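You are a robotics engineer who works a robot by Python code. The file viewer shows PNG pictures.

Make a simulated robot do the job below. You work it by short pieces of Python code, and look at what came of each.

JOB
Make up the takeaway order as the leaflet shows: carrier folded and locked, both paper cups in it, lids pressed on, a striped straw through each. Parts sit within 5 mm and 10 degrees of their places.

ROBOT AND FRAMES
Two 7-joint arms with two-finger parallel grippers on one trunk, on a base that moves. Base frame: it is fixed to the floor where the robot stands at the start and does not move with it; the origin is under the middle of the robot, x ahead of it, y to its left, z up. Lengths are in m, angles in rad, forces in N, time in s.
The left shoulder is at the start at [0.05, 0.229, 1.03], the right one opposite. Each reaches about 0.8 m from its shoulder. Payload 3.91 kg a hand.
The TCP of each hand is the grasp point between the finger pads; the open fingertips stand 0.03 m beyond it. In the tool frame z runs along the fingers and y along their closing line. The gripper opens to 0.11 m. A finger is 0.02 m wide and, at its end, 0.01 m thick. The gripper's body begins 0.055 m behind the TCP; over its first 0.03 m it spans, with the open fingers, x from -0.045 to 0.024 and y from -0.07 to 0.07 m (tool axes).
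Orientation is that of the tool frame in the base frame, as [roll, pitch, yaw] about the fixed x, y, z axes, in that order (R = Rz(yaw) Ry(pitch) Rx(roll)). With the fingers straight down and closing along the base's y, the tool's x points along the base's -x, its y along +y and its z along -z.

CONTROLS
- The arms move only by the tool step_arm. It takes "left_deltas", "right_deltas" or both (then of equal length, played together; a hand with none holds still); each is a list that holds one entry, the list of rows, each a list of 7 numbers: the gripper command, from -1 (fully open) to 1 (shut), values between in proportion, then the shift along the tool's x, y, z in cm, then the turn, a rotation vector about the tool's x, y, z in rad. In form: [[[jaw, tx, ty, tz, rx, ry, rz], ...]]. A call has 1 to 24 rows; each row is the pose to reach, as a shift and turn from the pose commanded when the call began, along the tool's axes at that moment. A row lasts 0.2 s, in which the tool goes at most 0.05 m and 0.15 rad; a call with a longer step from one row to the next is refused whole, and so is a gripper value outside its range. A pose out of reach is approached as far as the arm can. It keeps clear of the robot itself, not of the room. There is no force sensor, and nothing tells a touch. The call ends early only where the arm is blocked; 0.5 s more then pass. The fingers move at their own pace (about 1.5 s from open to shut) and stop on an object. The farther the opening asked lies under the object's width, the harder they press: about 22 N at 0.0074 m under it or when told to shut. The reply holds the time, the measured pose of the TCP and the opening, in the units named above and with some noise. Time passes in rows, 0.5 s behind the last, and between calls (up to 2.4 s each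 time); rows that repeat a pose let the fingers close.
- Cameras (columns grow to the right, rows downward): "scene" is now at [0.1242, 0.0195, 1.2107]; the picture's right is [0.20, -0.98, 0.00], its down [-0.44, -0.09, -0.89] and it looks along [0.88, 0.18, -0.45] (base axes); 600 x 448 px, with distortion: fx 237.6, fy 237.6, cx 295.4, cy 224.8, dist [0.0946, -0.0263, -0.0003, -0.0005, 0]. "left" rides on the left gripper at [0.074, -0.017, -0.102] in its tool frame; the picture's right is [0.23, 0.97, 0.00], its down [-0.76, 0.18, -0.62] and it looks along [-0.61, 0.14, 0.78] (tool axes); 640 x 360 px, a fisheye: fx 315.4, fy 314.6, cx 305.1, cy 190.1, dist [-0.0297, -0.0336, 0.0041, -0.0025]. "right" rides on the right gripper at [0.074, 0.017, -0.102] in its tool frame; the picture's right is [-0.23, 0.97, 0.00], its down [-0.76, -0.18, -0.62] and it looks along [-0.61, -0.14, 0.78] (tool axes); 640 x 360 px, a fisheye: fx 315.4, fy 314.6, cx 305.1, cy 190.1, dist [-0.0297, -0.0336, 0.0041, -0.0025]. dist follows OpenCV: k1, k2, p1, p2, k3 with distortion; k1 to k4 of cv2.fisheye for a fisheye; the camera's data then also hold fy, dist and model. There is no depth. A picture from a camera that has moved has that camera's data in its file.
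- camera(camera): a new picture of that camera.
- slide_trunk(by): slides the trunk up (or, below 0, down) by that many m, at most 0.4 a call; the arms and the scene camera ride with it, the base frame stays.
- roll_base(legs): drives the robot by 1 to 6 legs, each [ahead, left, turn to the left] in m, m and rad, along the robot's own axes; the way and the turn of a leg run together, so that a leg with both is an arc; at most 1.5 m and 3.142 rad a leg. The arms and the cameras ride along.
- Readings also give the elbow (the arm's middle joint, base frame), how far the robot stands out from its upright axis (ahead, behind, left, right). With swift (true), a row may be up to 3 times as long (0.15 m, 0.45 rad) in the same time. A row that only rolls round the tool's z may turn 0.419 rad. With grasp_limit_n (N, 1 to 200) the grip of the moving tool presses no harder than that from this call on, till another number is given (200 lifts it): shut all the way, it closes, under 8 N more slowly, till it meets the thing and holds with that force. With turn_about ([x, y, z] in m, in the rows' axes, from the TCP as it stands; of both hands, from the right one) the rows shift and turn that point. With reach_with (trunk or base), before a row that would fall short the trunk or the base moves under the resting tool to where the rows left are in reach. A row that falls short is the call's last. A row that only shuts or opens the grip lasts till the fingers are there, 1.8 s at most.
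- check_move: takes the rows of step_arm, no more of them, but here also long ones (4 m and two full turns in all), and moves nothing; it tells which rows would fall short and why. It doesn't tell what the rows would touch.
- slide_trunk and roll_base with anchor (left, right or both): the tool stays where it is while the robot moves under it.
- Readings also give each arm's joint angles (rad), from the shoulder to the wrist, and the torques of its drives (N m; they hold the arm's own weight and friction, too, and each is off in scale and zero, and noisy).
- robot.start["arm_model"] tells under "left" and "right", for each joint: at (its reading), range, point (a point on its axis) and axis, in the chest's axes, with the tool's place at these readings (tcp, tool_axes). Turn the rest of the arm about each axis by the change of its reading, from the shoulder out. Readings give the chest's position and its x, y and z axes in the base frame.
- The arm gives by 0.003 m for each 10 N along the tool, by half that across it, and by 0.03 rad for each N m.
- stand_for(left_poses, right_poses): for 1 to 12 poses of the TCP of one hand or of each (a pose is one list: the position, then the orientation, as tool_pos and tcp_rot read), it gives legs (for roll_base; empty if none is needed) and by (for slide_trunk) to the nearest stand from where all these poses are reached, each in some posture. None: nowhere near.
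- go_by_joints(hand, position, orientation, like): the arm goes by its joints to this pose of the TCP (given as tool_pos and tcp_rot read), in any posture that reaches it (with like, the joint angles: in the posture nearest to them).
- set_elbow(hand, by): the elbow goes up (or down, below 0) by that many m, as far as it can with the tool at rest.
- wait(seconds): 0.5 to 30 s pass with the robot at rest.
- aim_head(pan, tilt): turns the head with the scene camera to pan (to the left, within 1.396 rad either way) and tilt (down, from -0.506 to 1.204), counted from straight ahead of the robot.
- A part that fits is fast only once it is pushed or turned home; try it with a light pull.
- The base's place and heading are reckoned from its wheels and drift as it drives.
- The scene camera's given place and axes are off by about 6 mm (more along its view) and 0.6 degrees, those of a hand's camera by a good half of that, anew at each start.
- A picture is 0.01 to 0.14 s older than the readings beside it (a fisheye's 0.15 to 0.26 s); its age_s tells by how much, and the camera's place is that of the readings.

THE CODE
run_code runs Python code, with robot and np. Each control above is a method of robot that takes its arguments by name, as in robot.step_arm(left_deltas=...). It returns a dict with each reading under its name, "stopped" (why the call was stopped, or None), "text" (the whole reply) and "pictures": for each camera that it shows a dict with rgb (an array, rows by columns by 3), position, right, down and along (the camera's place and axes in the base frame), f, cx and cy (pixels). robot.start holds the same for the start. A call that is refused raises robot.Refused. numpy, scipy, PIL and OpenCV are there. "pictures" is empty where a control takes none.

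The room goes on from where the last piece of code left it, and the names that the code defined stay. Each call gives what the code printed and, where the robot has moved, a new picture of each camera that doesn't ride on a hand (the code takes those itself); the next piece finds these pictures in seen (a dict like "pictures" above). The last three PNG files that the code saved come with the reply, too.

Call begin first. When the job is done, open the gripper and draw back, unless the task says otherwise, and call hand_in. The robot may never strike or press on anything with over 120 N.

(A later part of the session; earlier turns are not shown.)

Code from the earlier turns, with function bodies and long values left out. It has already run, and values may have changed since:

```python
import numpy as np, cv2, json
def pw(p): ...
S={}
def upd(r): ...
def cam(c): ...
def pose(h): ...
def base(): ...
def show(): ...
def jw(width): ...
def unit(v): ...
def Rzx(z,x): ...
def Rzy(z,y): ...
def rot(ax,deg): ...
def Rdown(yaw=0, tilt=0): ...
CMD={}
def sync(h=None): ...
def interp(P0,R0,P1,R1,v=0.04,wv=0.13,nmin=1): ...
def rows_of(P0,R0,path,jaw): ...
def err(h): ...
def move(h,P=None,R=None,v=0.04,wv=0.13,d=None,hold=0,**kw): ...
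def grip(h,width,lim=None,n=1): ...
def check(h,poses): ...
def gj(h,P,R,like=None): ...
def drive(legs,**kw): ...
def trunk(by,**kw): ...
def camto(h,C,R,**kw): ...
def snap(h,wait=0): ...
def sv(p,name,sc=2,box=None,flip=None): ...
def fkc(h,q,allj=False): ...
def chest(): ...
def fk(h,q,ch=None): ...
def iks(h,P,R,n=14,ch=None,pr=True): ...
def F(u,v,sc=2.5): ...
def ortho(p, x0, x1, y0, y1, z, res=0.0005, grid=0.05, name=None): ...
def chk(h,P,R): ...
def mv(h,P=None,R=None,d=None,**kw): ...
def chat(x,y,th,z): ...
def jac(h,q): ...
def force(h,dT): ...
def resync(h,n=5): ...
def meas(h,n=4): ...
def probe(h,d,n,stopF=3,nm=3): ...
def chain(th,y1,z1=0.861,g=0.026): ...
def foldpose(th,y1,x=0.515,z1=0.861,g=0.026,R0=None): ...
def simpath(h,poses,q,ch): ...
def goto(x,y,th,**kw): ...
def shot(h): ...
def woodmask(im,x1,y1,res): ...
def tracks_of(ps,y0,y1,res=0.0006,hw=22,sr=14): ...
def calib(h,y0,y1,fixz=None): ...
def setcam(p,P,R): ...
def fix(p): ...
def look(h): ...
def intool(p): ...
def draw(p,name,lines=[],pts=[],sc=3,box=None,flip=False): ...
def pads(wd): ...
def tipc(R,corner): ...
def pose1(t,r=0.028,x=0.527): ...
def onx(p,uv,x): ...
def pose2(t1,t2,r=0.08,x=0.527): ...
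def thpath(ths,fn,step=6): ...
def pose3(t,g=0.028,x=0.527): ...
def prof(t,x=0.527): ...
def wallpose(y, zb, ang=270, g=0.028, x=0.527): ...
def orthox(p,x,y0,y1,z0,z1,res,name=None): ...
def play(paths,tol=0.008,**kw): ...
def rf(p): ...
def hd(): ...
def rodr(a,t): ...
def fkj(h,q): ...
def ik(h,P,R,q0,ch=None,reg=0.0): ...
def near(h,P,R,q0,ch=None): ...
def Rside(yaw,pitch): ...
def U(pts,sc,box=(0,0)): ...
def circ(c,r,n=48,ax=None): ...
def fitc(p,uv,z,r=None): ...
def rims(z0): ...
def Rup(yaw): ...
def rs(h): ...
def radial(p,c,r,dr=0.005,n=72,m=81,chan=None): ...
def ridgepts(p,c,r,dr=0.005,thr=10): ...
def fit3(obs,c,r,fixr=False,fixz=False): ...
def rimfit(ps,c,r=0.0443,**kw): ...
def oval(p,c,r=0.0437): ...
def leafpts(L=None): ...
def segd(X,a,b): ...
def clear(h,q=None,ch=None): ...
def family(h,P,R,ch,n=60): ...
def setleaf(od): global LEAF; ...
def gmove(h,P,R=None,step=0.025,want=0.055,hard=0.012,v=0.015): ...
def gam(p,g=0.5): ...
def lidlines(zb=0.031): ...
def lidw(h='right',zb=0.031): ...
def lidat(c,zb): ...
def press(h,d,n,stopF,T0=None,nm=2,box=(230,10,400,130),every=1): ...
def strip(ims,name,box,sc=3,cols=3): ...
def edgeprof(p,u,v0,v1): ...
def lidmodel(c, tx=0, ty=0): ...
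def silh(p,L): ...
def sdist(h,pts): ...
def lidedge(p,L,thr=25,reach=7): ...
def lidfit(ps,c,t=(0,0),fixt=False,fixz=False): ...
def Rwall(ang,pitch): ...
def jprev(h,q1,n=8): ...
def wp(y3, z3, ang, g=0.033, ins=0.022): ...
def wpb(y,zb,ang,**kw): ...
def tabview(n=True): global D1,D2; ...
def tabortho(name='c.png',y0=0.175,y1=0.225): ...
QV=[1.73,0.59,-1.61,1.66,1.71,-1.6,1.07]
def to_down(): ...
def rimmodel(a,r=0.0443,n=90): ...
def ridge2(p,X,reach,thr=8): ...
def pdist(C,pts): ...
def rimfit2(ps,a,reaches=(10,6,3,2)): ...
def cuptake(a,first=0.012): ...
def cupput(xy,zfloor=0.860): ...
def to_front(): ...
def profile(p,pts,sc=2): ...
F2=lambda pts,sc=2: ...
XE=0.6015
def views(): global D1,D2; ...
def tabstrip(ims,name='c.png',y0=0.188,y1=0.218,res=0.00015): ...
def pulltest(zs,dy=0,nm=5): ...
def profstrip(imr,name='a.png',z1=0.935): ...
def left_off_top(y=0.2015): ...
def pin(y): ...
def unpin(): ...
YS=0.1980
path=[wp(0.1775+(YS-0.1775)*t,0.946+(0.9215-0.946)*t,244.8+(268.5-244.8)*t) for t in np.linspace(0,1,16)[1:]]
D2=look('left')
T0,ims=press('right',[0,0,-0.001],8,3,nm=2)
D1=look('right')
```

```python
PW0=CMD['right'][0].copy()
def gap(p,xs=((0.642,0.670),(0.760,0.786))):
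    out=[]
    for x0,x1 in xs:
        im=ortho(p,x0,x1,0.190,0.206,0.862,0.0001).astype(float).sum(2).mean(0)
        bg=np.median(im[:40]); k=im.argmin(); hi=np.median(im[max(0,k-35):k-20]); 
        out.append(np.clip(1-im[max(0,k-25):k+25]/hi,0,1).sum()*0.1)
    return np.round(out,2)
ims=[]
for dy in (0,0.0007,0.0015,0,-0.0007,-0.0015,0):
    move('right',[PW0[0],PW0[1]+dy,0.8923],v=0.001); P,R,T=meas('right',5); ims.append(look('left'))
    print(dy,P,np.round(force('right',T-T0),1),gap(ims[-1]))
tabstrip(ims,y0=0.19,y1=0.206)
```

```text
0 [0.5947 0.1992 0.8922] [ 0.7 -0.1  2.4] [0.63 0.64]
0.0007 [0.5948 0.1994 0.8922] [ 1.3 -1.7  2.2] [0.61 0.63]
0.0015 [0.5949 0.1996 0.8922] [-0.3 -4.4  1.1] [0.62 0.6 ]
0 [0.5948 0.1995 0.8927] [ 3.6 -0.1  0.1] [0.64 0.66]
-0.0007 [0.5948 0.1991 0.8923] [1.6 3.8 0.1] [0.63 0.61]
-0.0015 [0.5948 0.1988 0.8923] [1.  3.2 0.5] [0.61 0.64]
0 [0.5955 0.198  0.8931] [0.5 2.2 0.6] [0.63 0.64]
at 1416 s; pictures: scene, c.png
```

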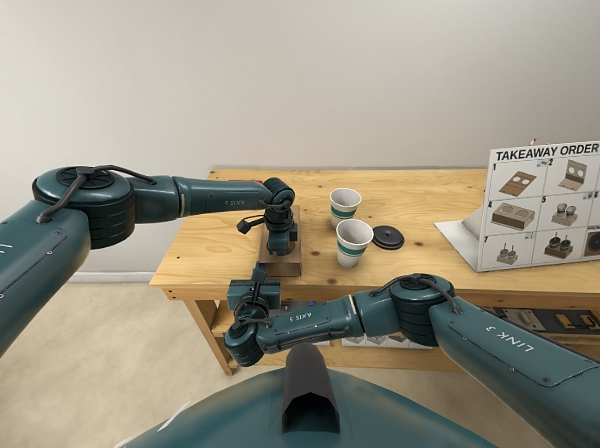

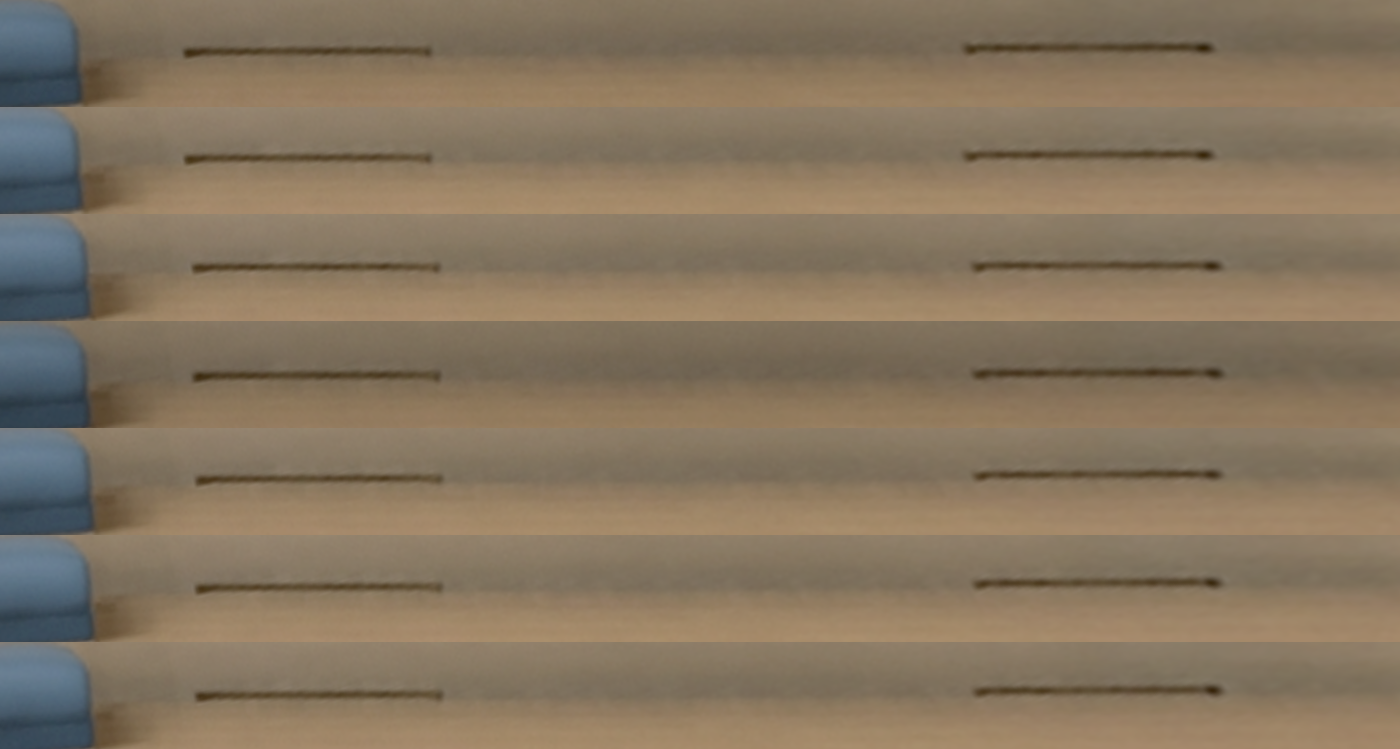

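```python
ims=[]; imr=[]
for z in (0.8923,0.8928,0.8933,0.8938,0.8943,0.8948):
    move('right',[PW0[0],PW0[1]+0.0002,z],v=0.001); P,R,T=meas('right',5); ims.append(look('left')); imr.append(look('right'))
    Fv=force('right',T-T0); print(z,P,np.round(Fv,1),gap(ims[-1]))
    if Fv[2]<-3.2: break
tabstrip(ims,y0=0.19,y1=0.206)
profstrip([imr[0],imr[-1]])
```

```text
0.8923 [0.5955 0.1982 0.893 ] [-0.  -1.8  1.7] [0.65 0.64]
0.8928 [0.5956 0.1983 0.8931] [-0.2 -2.6  0.3] [0.62 0.59]
0.8933 [0.5957 0.1985 0.8932] [ 1.  -1.7 -0.7] [0.61 0.6 ]
0.8938 [0.5949 0.1983 0.8944] [ 1.   0.4 -0. ] [0.53 0.4 ]
0.8943 [0.595  0.1984 0.8944] [ 0.5 -0.   0.3] [0.54 0.4 ]
0.8948 [0.5954 0.1988 0.894 ] [0.6 0.1 0. ] [0.53 0.29]
at 1440 s; pictures: scene, c.png, a.png
```

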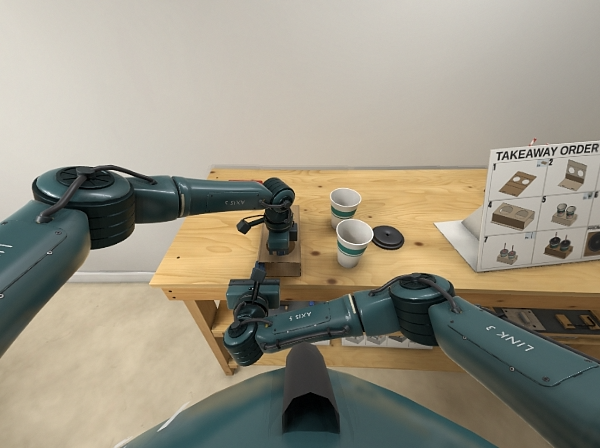

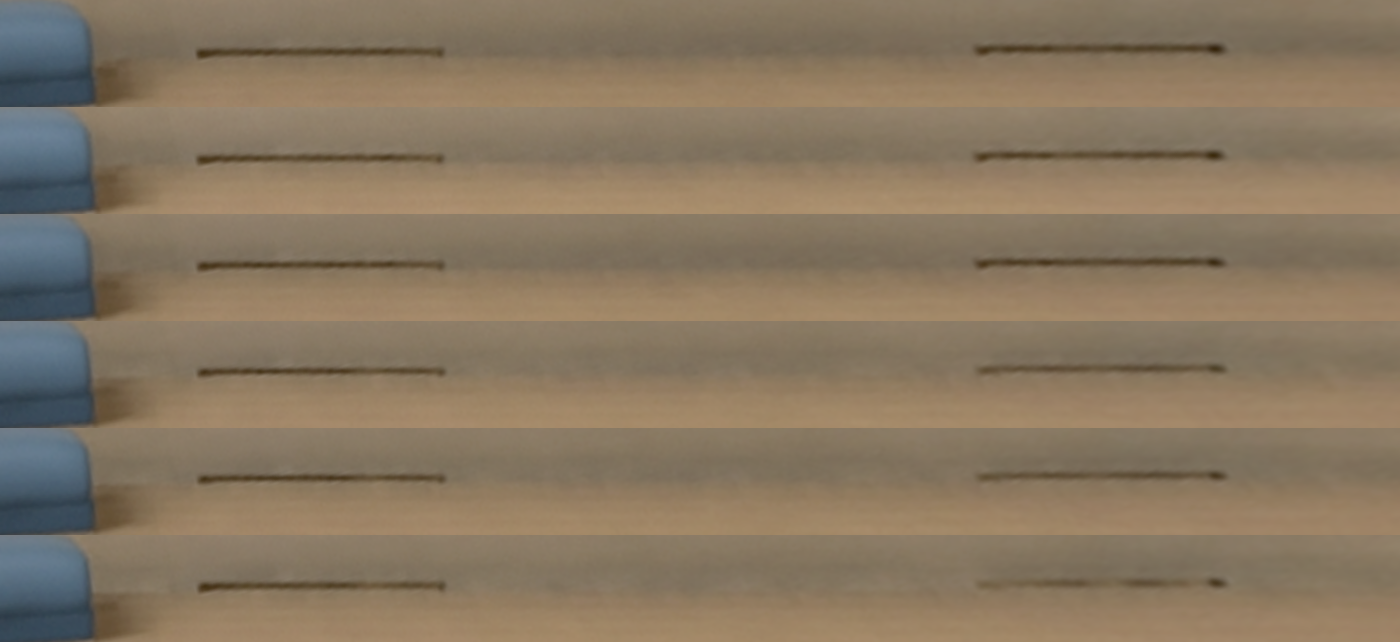

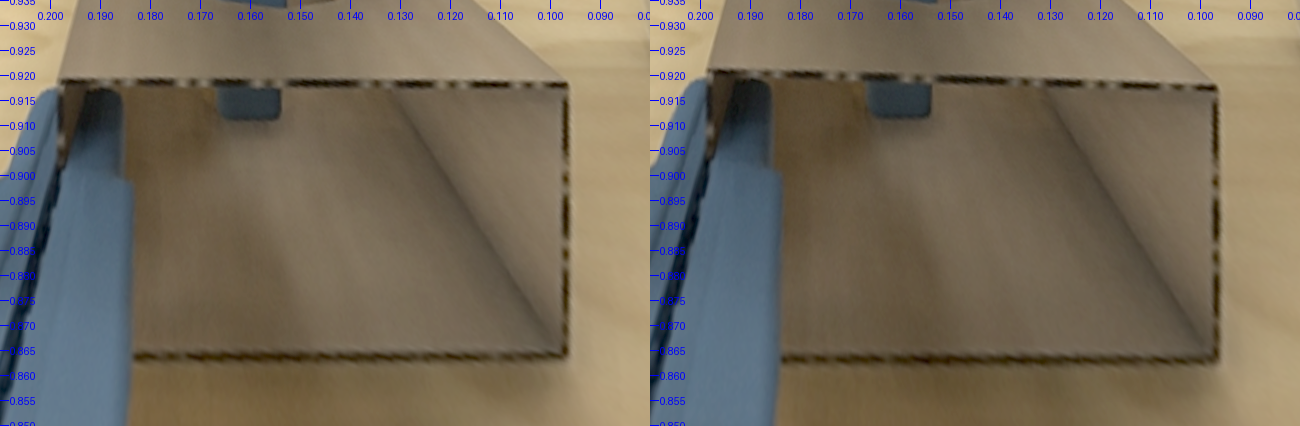

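```python
for z in (0.8935,0.8925,0.8912):
    move('right',[PW0[0],PW0[1]-0.0002,z],v=0.001); P,R,T=meas('right',2); D2=look('left'); print(z,P,np.round(force('right',T-T0),1),gap(D2))
tabortho(y0=0.18,y1=0.225)
move('left',[0.657,0.148,0.896],v=0.001,tol=0.025)
move('left',[0.657,0.148,0.965],v=0.012)
move('left',[0.715,0.2035,0.968],v=0.015)
grip('left',0.108)
move('left',[0.715,0.2035,0.952],v=0.004)
TL=meas('left',3)[2]
move('left',[0.715,0.2035,0.9455],v=0.001)
print(force('left',meas('left',2)[2]-TL),pose('left')[0])
grip('right',0.02)
move('right',d=[-0.045,0,0.004],v=0.012)
move('left',[0.715,0.2035,0.941],v=0.001,tol=0.025,hold=3)
move('left',[0.715,0.2035,0.953],v=0.001,tol=0.025)
move('left',[0.715,0.225,0.975],v=0.008)
upd(robot.wait(seconds=2))
views()
```

```text
0.8935 [0.595  0.1988 0.8946] [2.6 0.2 1. ] [0.59 0.56]
0.8925 [0.5943 0.1976 0.8932] [ 4.1  0.4 -0.2] [0.63 0.67]
0.8912 [0.5949 0.1982 0.8918] [3.9 0.6 1.6] [0.67 0.69]
left width 0.1083
[-1.1038  0.6558  5.7844] [0.7152 0.2035 0.9485]
right width 0.0201
[0.5497 0.1979 0.8952] [0.5495 0.1995 0.8952] [0.7149 0.2237 0.9755] [0.715 0.225 0.975]
at 1470 s; pictures: scene, a.png, b.png, c.png
```

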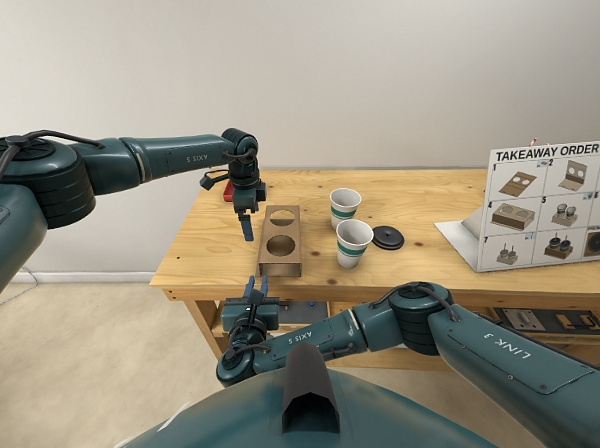

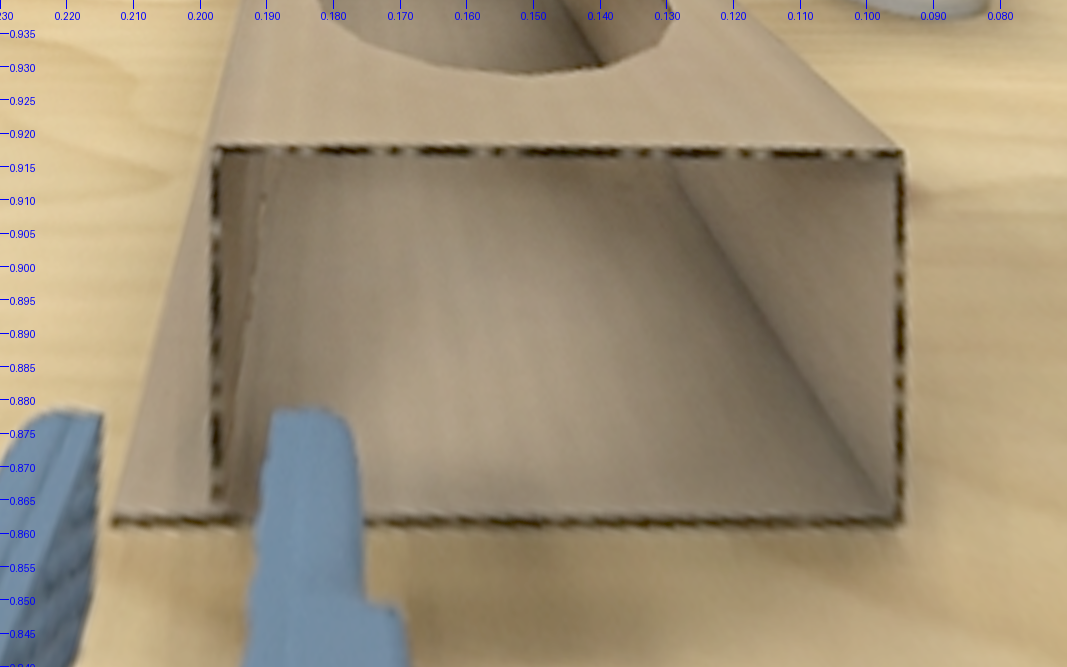

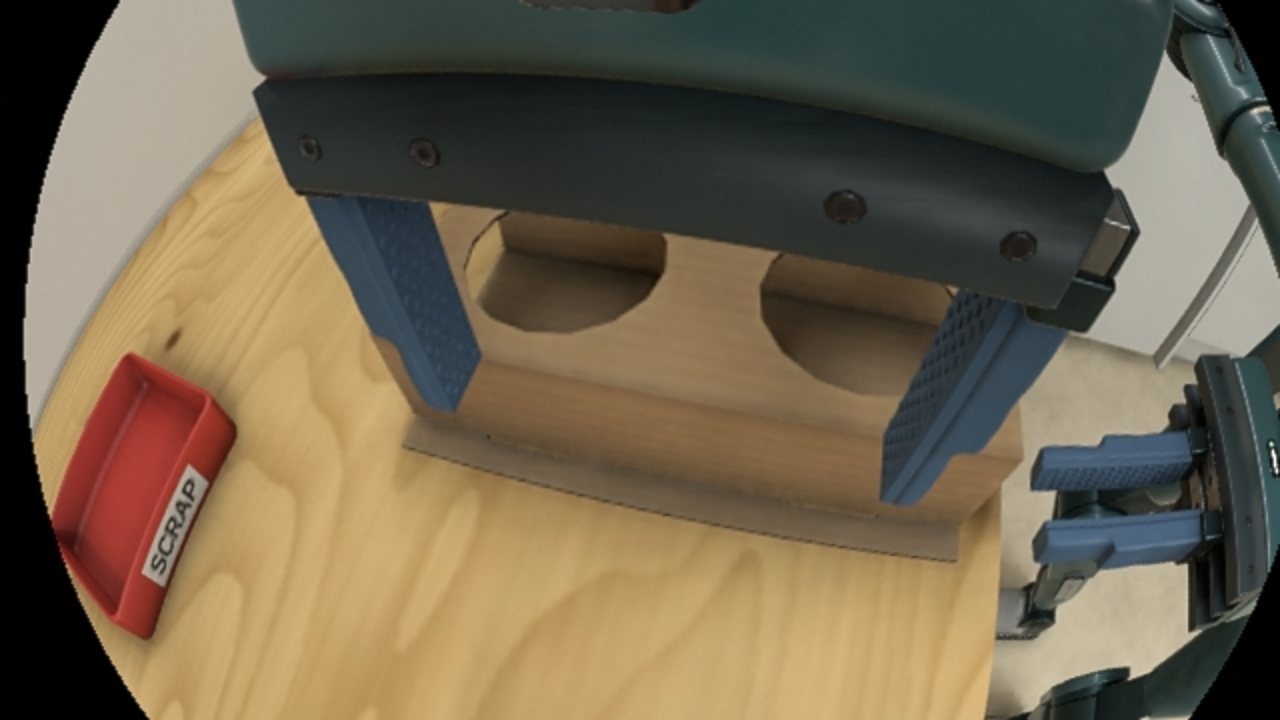

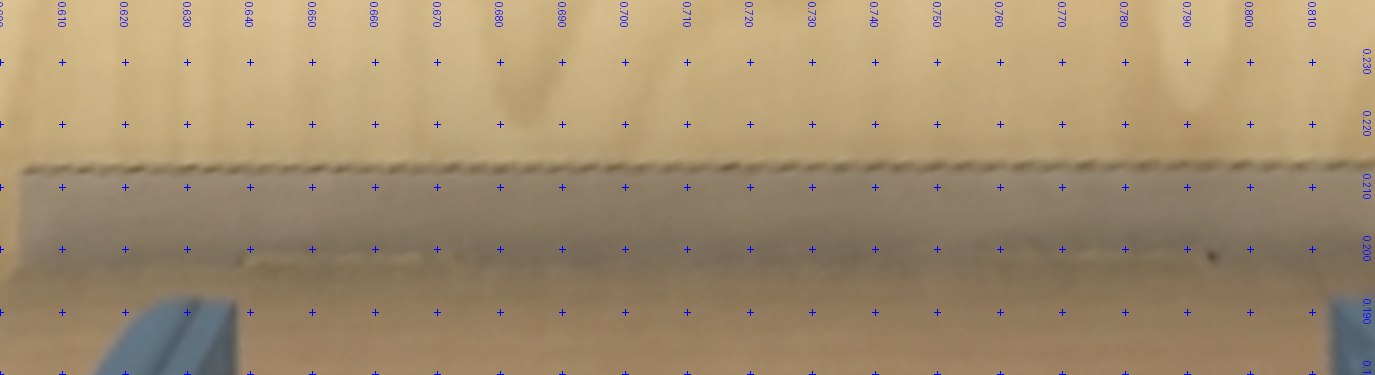

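```python
mv('left',[0.66,0.31,1.08],Rdown(-90),v=0.025)
gj('left',[0.63,0.34,1.08],Rside(-80,30),[0.86,1.0,-0.7,1.57,-1.04,1.24,-1.09])
def to_down():
    assert mv('right',[0.52,0.15,0.94],Rwall(265,15),v=0.025)
    assert mv('right',[0.54,0.02,1.05],Rwall(265,20),v=0.03)
    assert mv('right',[0.66,-0.06,1.13],Rwall(260,20),v=0.03)
    gj('right',[0.61,-0.04,1.14],Rdown(0),QV)
to_down()
grip('right',0.11); grip('left',0.11)
goto(0.22,base()[1],0.0)
mv('left',[0.716,0.29,0.96],Rside(-85,5),v=0.025)
mv('right',[0.655,0.146,1.02],Rdown(0),v=0.03); upd(robot.wait(seconds=0.5))
H1=look('right')
mv('right',[0.772,0.146,1.02],Rdown(0),v=0.03); upd(robot.wait(seconds=0.5))
H2=look('right'); D2=look('left'); show()
ortho(H1,0.59,0.72,0.08,0.21,0.918,0.00015,grid=0.01,name='a.png'); ortho(H2,0.71,0.84,0.08,0.21,0.918,0.00015,grid=0.01,name='b.png'); sv(D2,'c.png',2)
```

```text
right width 0.1098
left width 0.1081
base [0.2163 0.1064 0.001 ]
left [0.7163 0.2906 0.9596] z [ 0.0847 -0.9931 -0.0817] y [-0.9964 -0.0852  0.0022] w 0.1081 elb [0.4063 0.5266 1.0226] q [ 0.53  0.69 -0.59  1.25 -0.79  1.27 -1.65]
right [0.7711 0.1458 1.0195] z [-0.001   0.0006 -1.    ] y [0.0024 1.     0.0006] w 0.1098 elb [ 0.5745 -0.0802  1.2301] q [ 1.59 -0.07 -1.67  0.86  1.65 -1.51  0.92]
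base [0.2167 0.1064 0.001 ] chest [0.217  0.106  1.2234] t 1495.7 out [0.603, 0.295, 0.49, 0.295]
at 1496 s; pictures: scene, a.png, b.png, c.png
```

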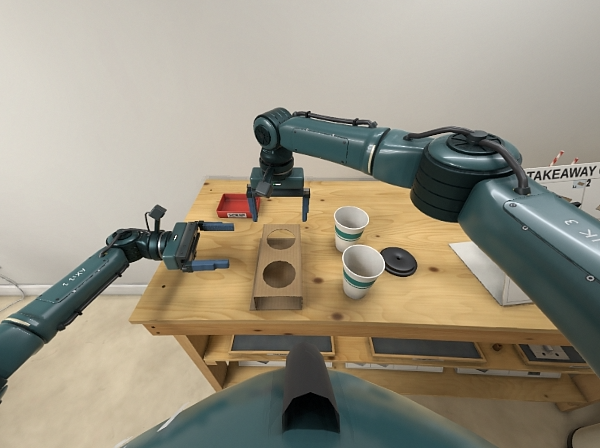

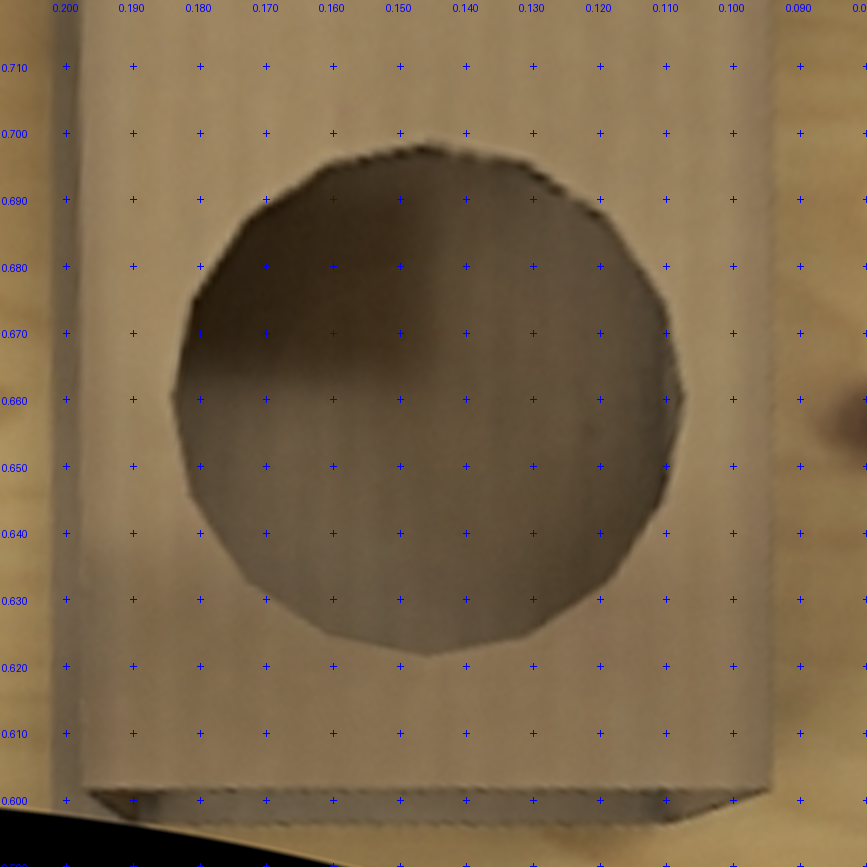

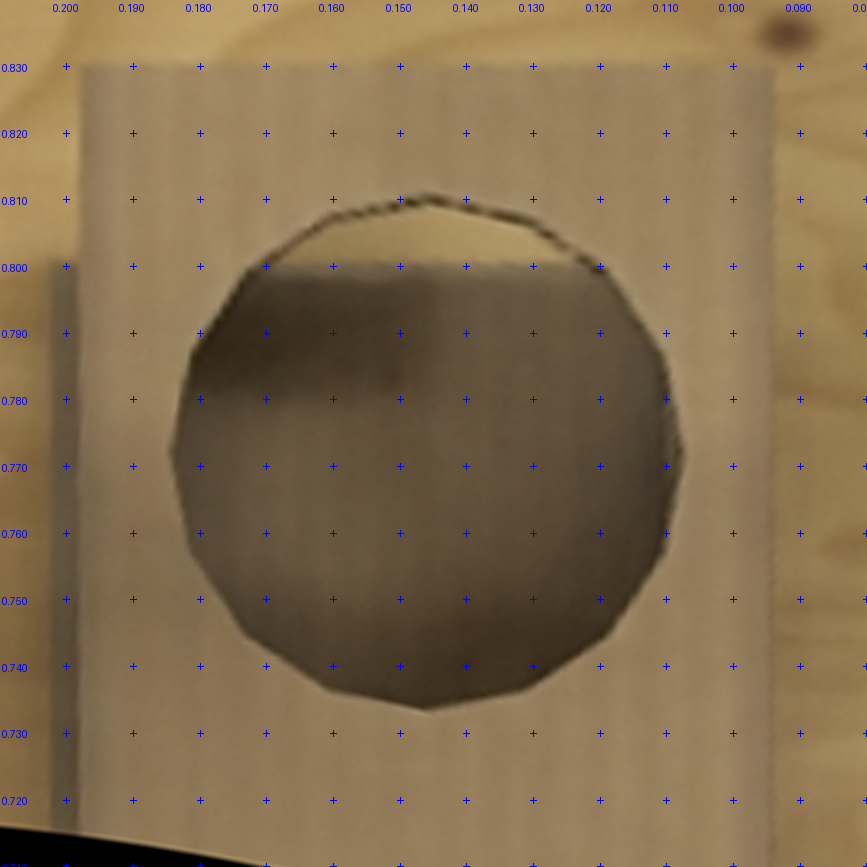

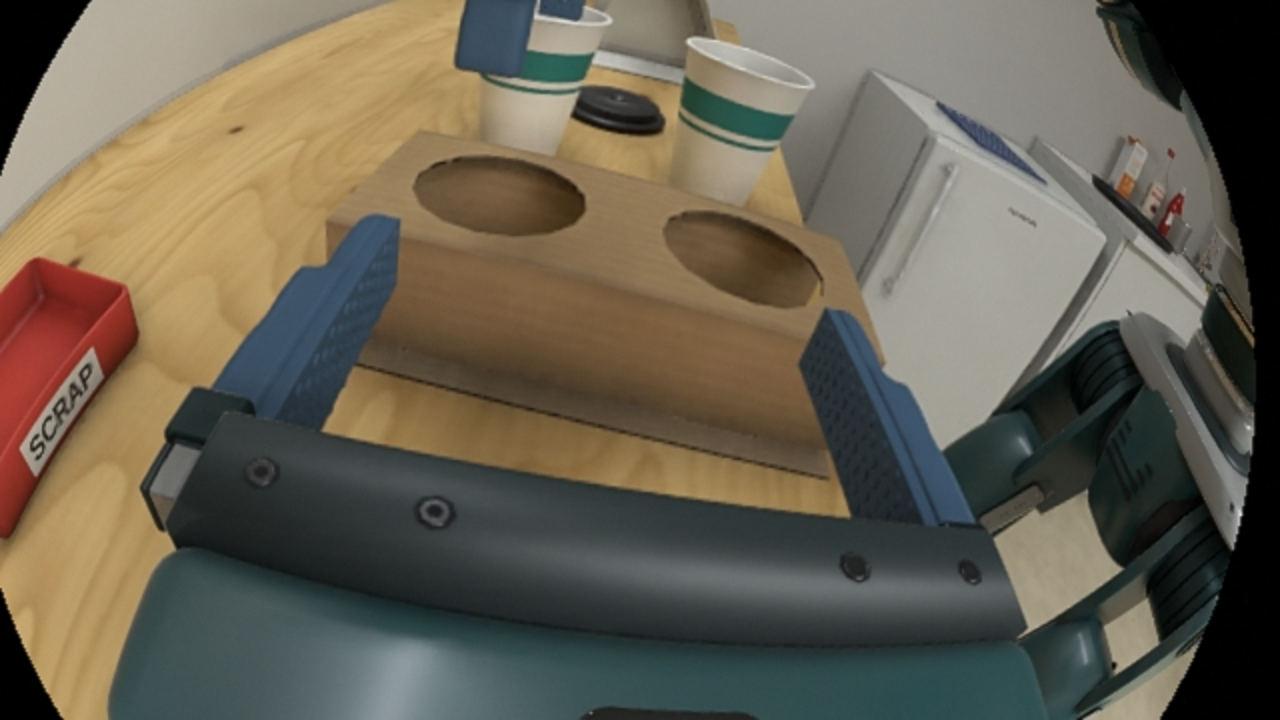

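```python
HOLE={'near':np.array([0.6602,0.1458]),'far':np.array([0.7722,0.1458])}
def cuppick(xy):
    assert mv('right',[CMD['right'][0][0],CMD['right'][0][1],1.05],Rdown(0),v=0.025)
    assert mv('right',[xy[0],xy[1],1.05],Rdown(0),v=0.03)
    upd(robot.wait(seconds=0.5)); G=look('right'); c=oval(G,np.array([xy[0],xy[1],0.970]))
    mv('right',[c[0],c[1],1.012],v=0.02); upd(robot.wait(seconds=0.5))
    G=look('right'); c=oval(G,c); d=G['P']-CMD['right'][0]; print(d)
    move('right',[c[0]-d[0],c[1]-d[1],0.988],v=0.006)
    grip('right',0.0,lim=3.5)
    for i in range(4): upd(robot.wait(seconds=0.7)); print(S['right_gripper_width'],end=' ')
    move('right',d=[0,0,0.01],v=0.003)
    mv('right',d=[0,0,0.07],v=0.015)
cuppick([0.80,-0.04])
mv('right',[*HOLE['far'],1.068],v=0.02)
mv('right',[*HOLE['far'],1.04],v=0.008); upd(robot.wait(seconds=0.5))
def cupmodel(P,R,z0=0.018): return [P+circ([0,0,z0+h],r)@R.T for h,r in ((0,0.0443),(0.110,0.0294))]
G3=look('right'); D2=look('left'); print(G3['P'],G3['R'][:,2],S['right_gripper_width'])
draw(G3,'a.png',[circ([*HOLE['far'],0.918],0.038)]+cupmodel(G3['P'],G3['R']),sc=4,box=(170,0,450,260))
draw(D2,'b.png',[circ([*HOLE['far'],0.918],0.038)]+cupmodel(G3['P'],G3['R']),sc=6,box=(170,0,350,140))
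```

```text
centre [ 0.8011 -0.0397  0.97  ] r 43.71 diam diff 2.35 mm long axis -3 72
centre [ 0.7994 -0.0403  0.97  ] r 43.78 diam diff 2.88 mm long axis -3 71
[-0.0008 -0.      0.0004]
right width 0.0887
0.0883 0.0867 0.0861 0.086 [0.771  0.1439 1.0399] [-0.0022 -0.0001 -1.    ] 0.086
at 1515 s; pictures: scene, a.png, b.png
```

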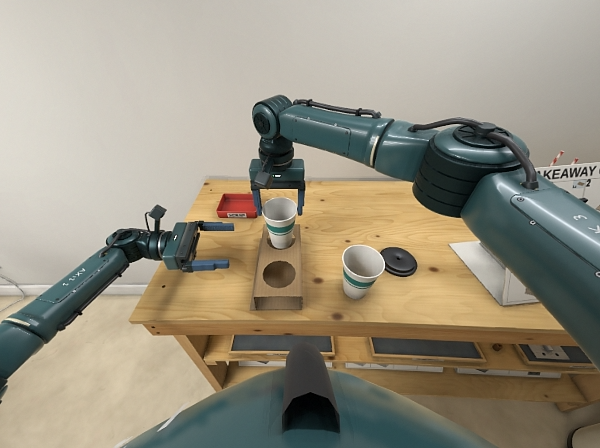

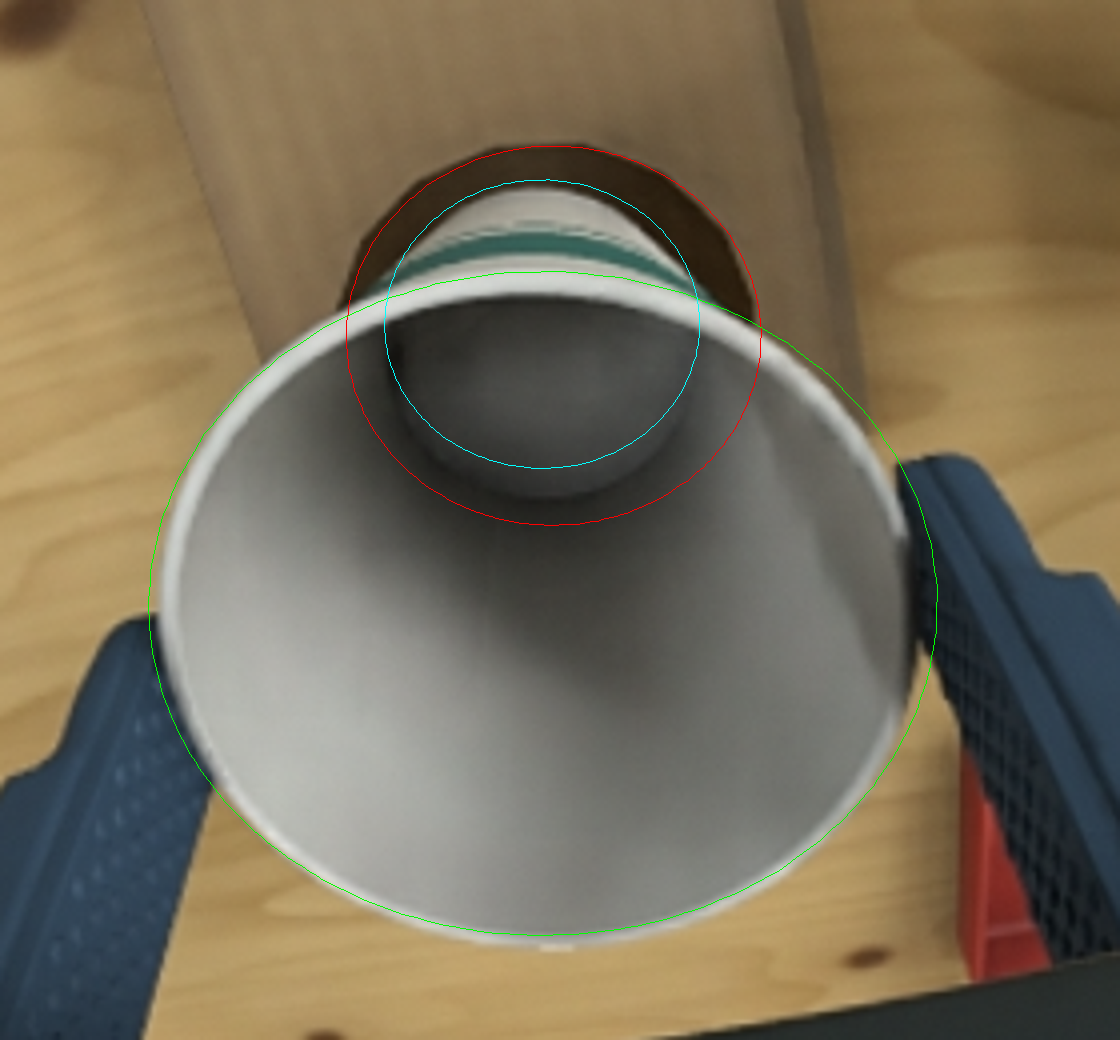

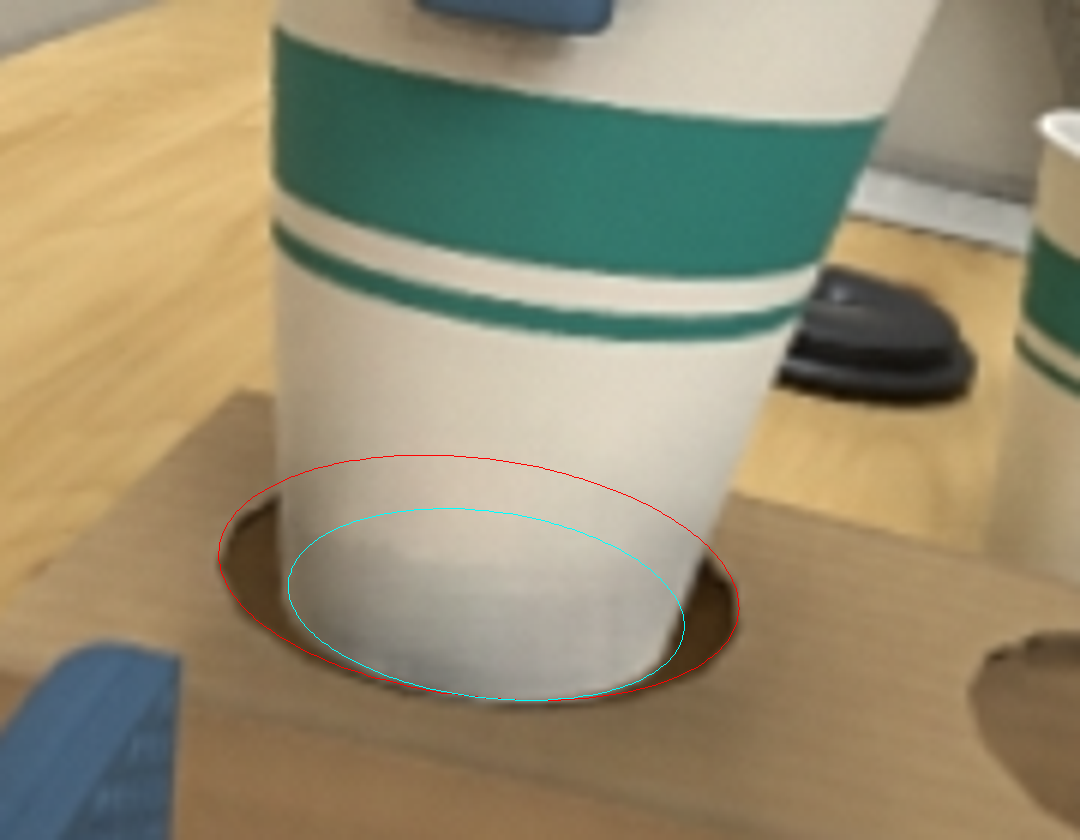

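```python
move('right',[HOLE['far'][0],HOLE['far'][1]+0.0006,0.998],v=0.005); upd(robot.wait(seconds=0.5))
G3=look('right'); D2=look('left'); print(G3['P'],G3['R'][:,2],S['right_gripper_width'])
draw(G3,'a.png',[circ([*HOLE['far'],0.918],0.038)],sc=7,box=(230,20,380,110))
sv(D2,'b.png',7,box=(170,10,350,140))
```

```text
[0.7712 0.1464 0.9981] [-0.0014 -0.0002 -1.    ] 0.086
at 1519 s; pictures: scene, a.png, b.png
```

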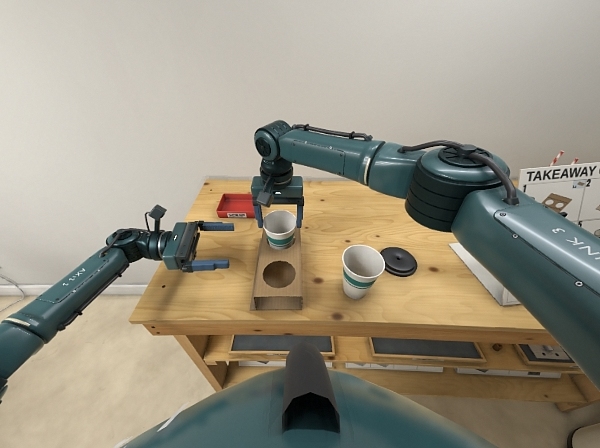

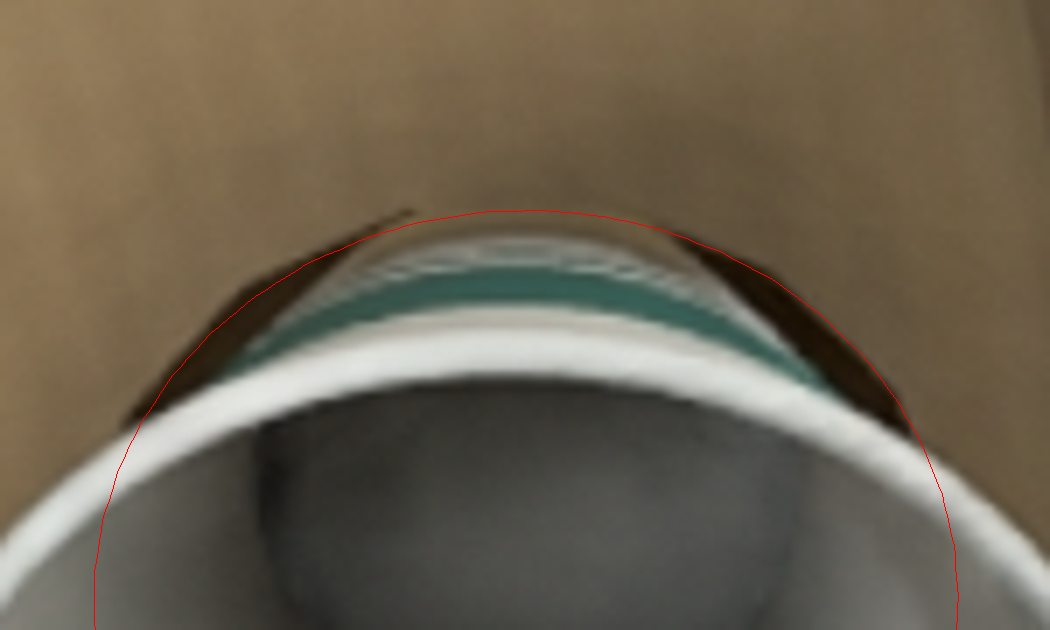

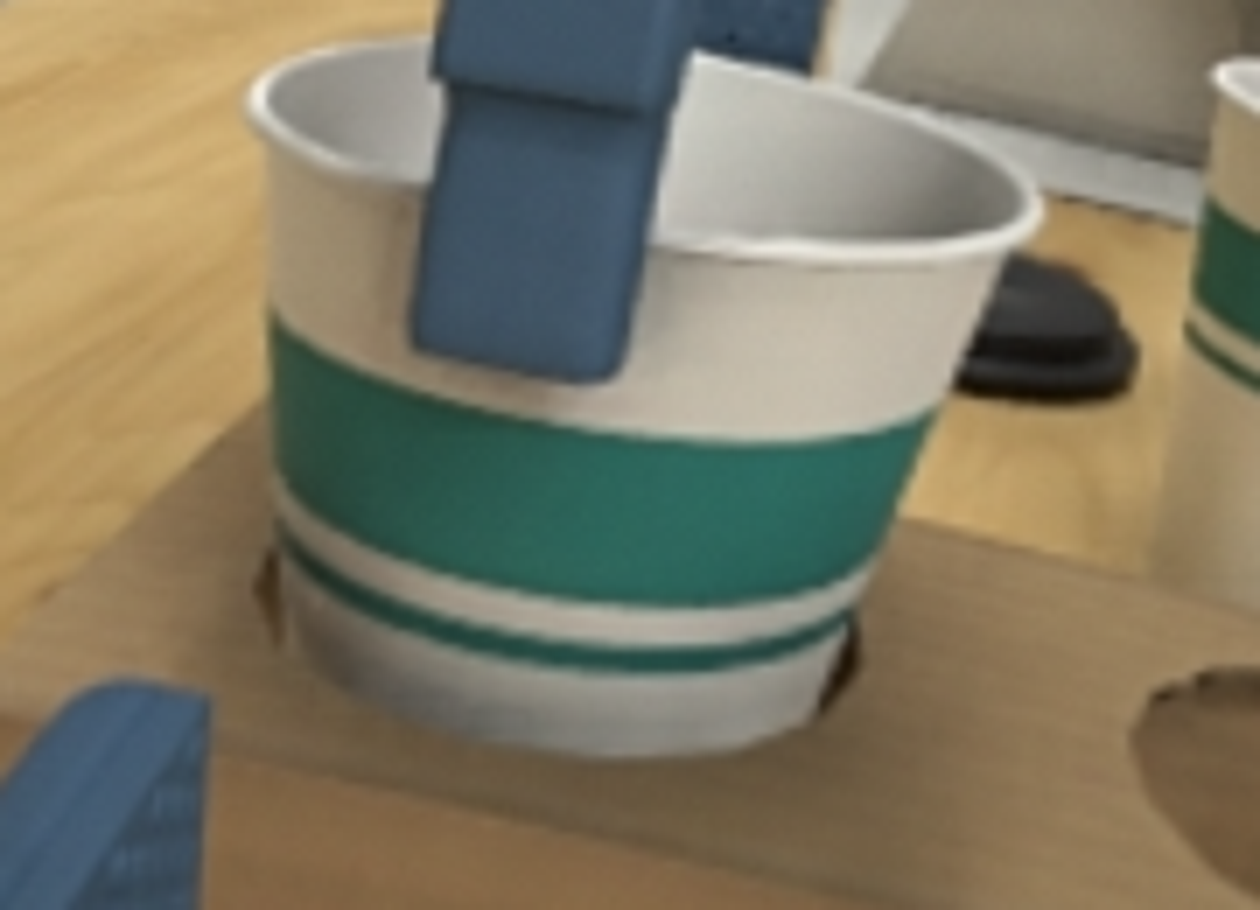

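```python
move('right',d=[0,0.0002,-0.005],v=0.002)
probe('right',[0,0,-0.0008],6,stopF=1.0,nm=3)
grip('right',0.11,n=2)
move('right',d=[0,0,0.04],v=0.008); upd(robot.wait(seconds=0.5))
G3=look('right'); D2=look('left'); af=rimfit2([G3,D2],[*HOLE['far'],0.972,0,0],(4,2)); sv(D2,'c.png',4,box=(170,10,470,250))
cuppick([0.656,-0.04])
mv('right',[*HOLE['near'],1.068],v=0.02)
mv('right',[*HOLE['near'],1.04],v=0.008); upd(robot.wait(seconds=0.5))
G3=look('right'); D2=look('left'); print(G3['P'],G3['R'][:,2],S['right_gripper_width'])
draw(G3,'a.png',[circ([*HOLE['near'],0.918],0.038)]+cupmodel(G3['P'],G3['R']),sc=4,box=(170,0,450,260))
draw(D2,'b.png',[circ([*HOLE['near'],0.918],0.038)]+cupmodel(G3['P'],G3['R']),sc=6,box=(300,30,480,170))
```

```text
0 cmd [0.7722 0.1466 0.9922] meas [0.7724 0.1467 0.9935] fk [0.7709 0.1465 0.9918] F [-0.4 -0.8  0.6]
1 cmd [0.7722 0.1466 0.9914] meas [0.7715 0.1464 0.9921] fk [0.771  0.1465 0.9908] F [-0.8 -1.1  0.8]
2 cmd [0.7722 0.1466 0.9906] meas [0.7715 0.1464 0.9921] fk [0.771  0.1465 0.9908] F [-0.7 -0.8  0.5]
3 cmd [0.7722 0.1466 0.9898] meas [0.7723 0.1462 0.9896] fk [0.7714 0.1456 0.9899] F [-0.3 -0.5 -0. ]
4 cmd [0.7722 0.1466 0.989 ] meas [0.7723 0.1461 0.9893] fk [0.771  0.1458 0.9889] F [ 0.2 -0.9  2.2]
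right width 0.1099
rim [0.7734 0.1457 0.9703] tilt [ 1.0406 -1.2226] res 0.52 [90, 75]
centre [ 0.6561 -0.0399  0.97  ] r 43.82 diam diff 2.55 mm long axis -4 72
centre [ 0.6568 -0.0398  0.97  ] r 43.92 diam diff 2.86 mm long axis -5 72
[-0.0009  0.      0.001 ]
right width 0.0892
0.0873 0.0868 0.0866 0.0868 [0.6593 0.1457 1.0399] [-0.0009 -0.0008 -1.    ] 0.0868
at 1554 s; pictures: scene, c.png, a.png, b.png
```

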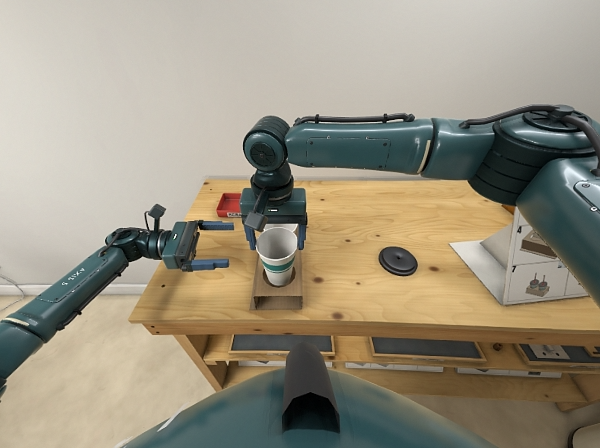

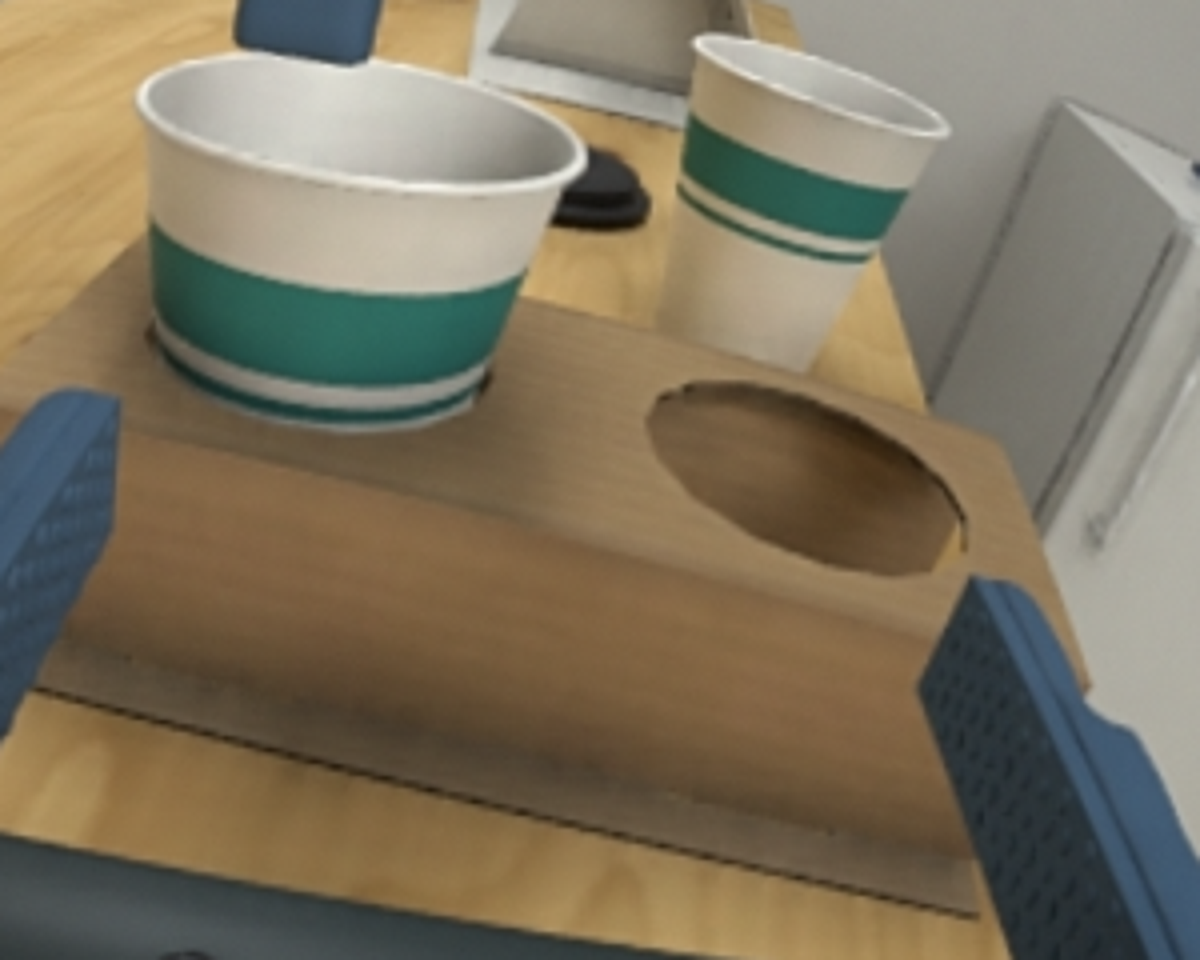

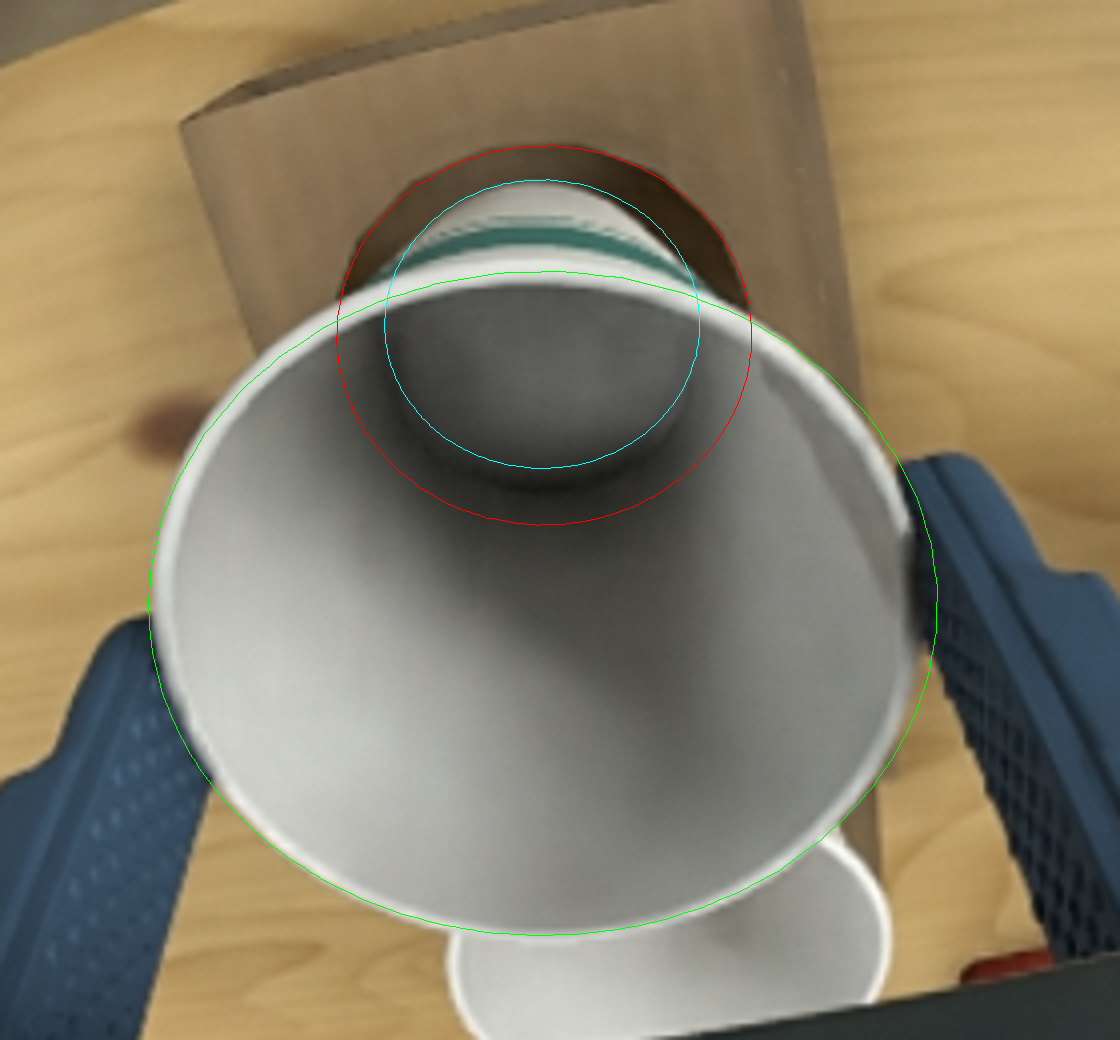

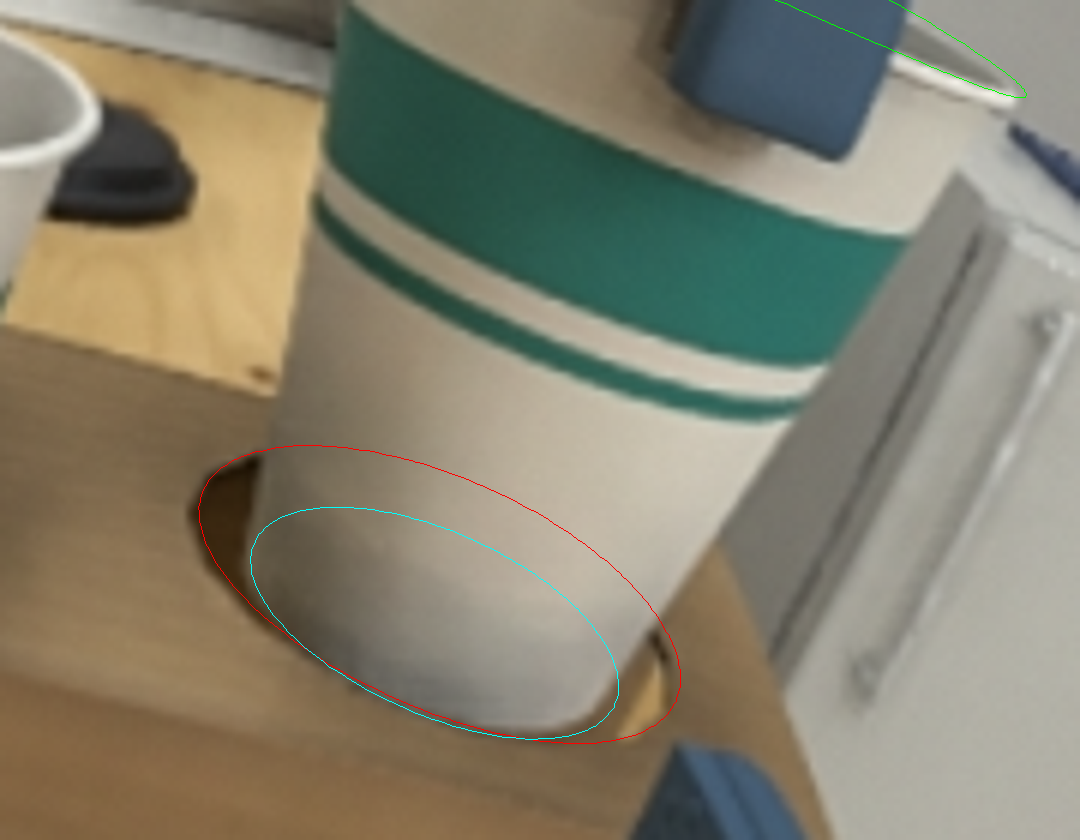

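```python
move('right',[HOLE['near'][0]+0.0008,HOLE['near'][1]+0.0006,0.998],v=0.005); upd(robot.wait(seconds=0.5))
G3=look('right'); D2=look('left'); print(G3['P'],G3['R'][:,2],S['right_gripper_width'])
draw(G3,'a.png',[circ([*HOLE['near'],0.918],0.038)],sc=7,box=(230,20,380,110))
sv(D2,'b.png',7,box=(310,40,490,170))
```

```text
[0.6606 0.1462 0.9981] [ 0.0001 -0.0001 -1.    ] 0.0868
at 1558 s; pictures: scene, a.png, b.png
```

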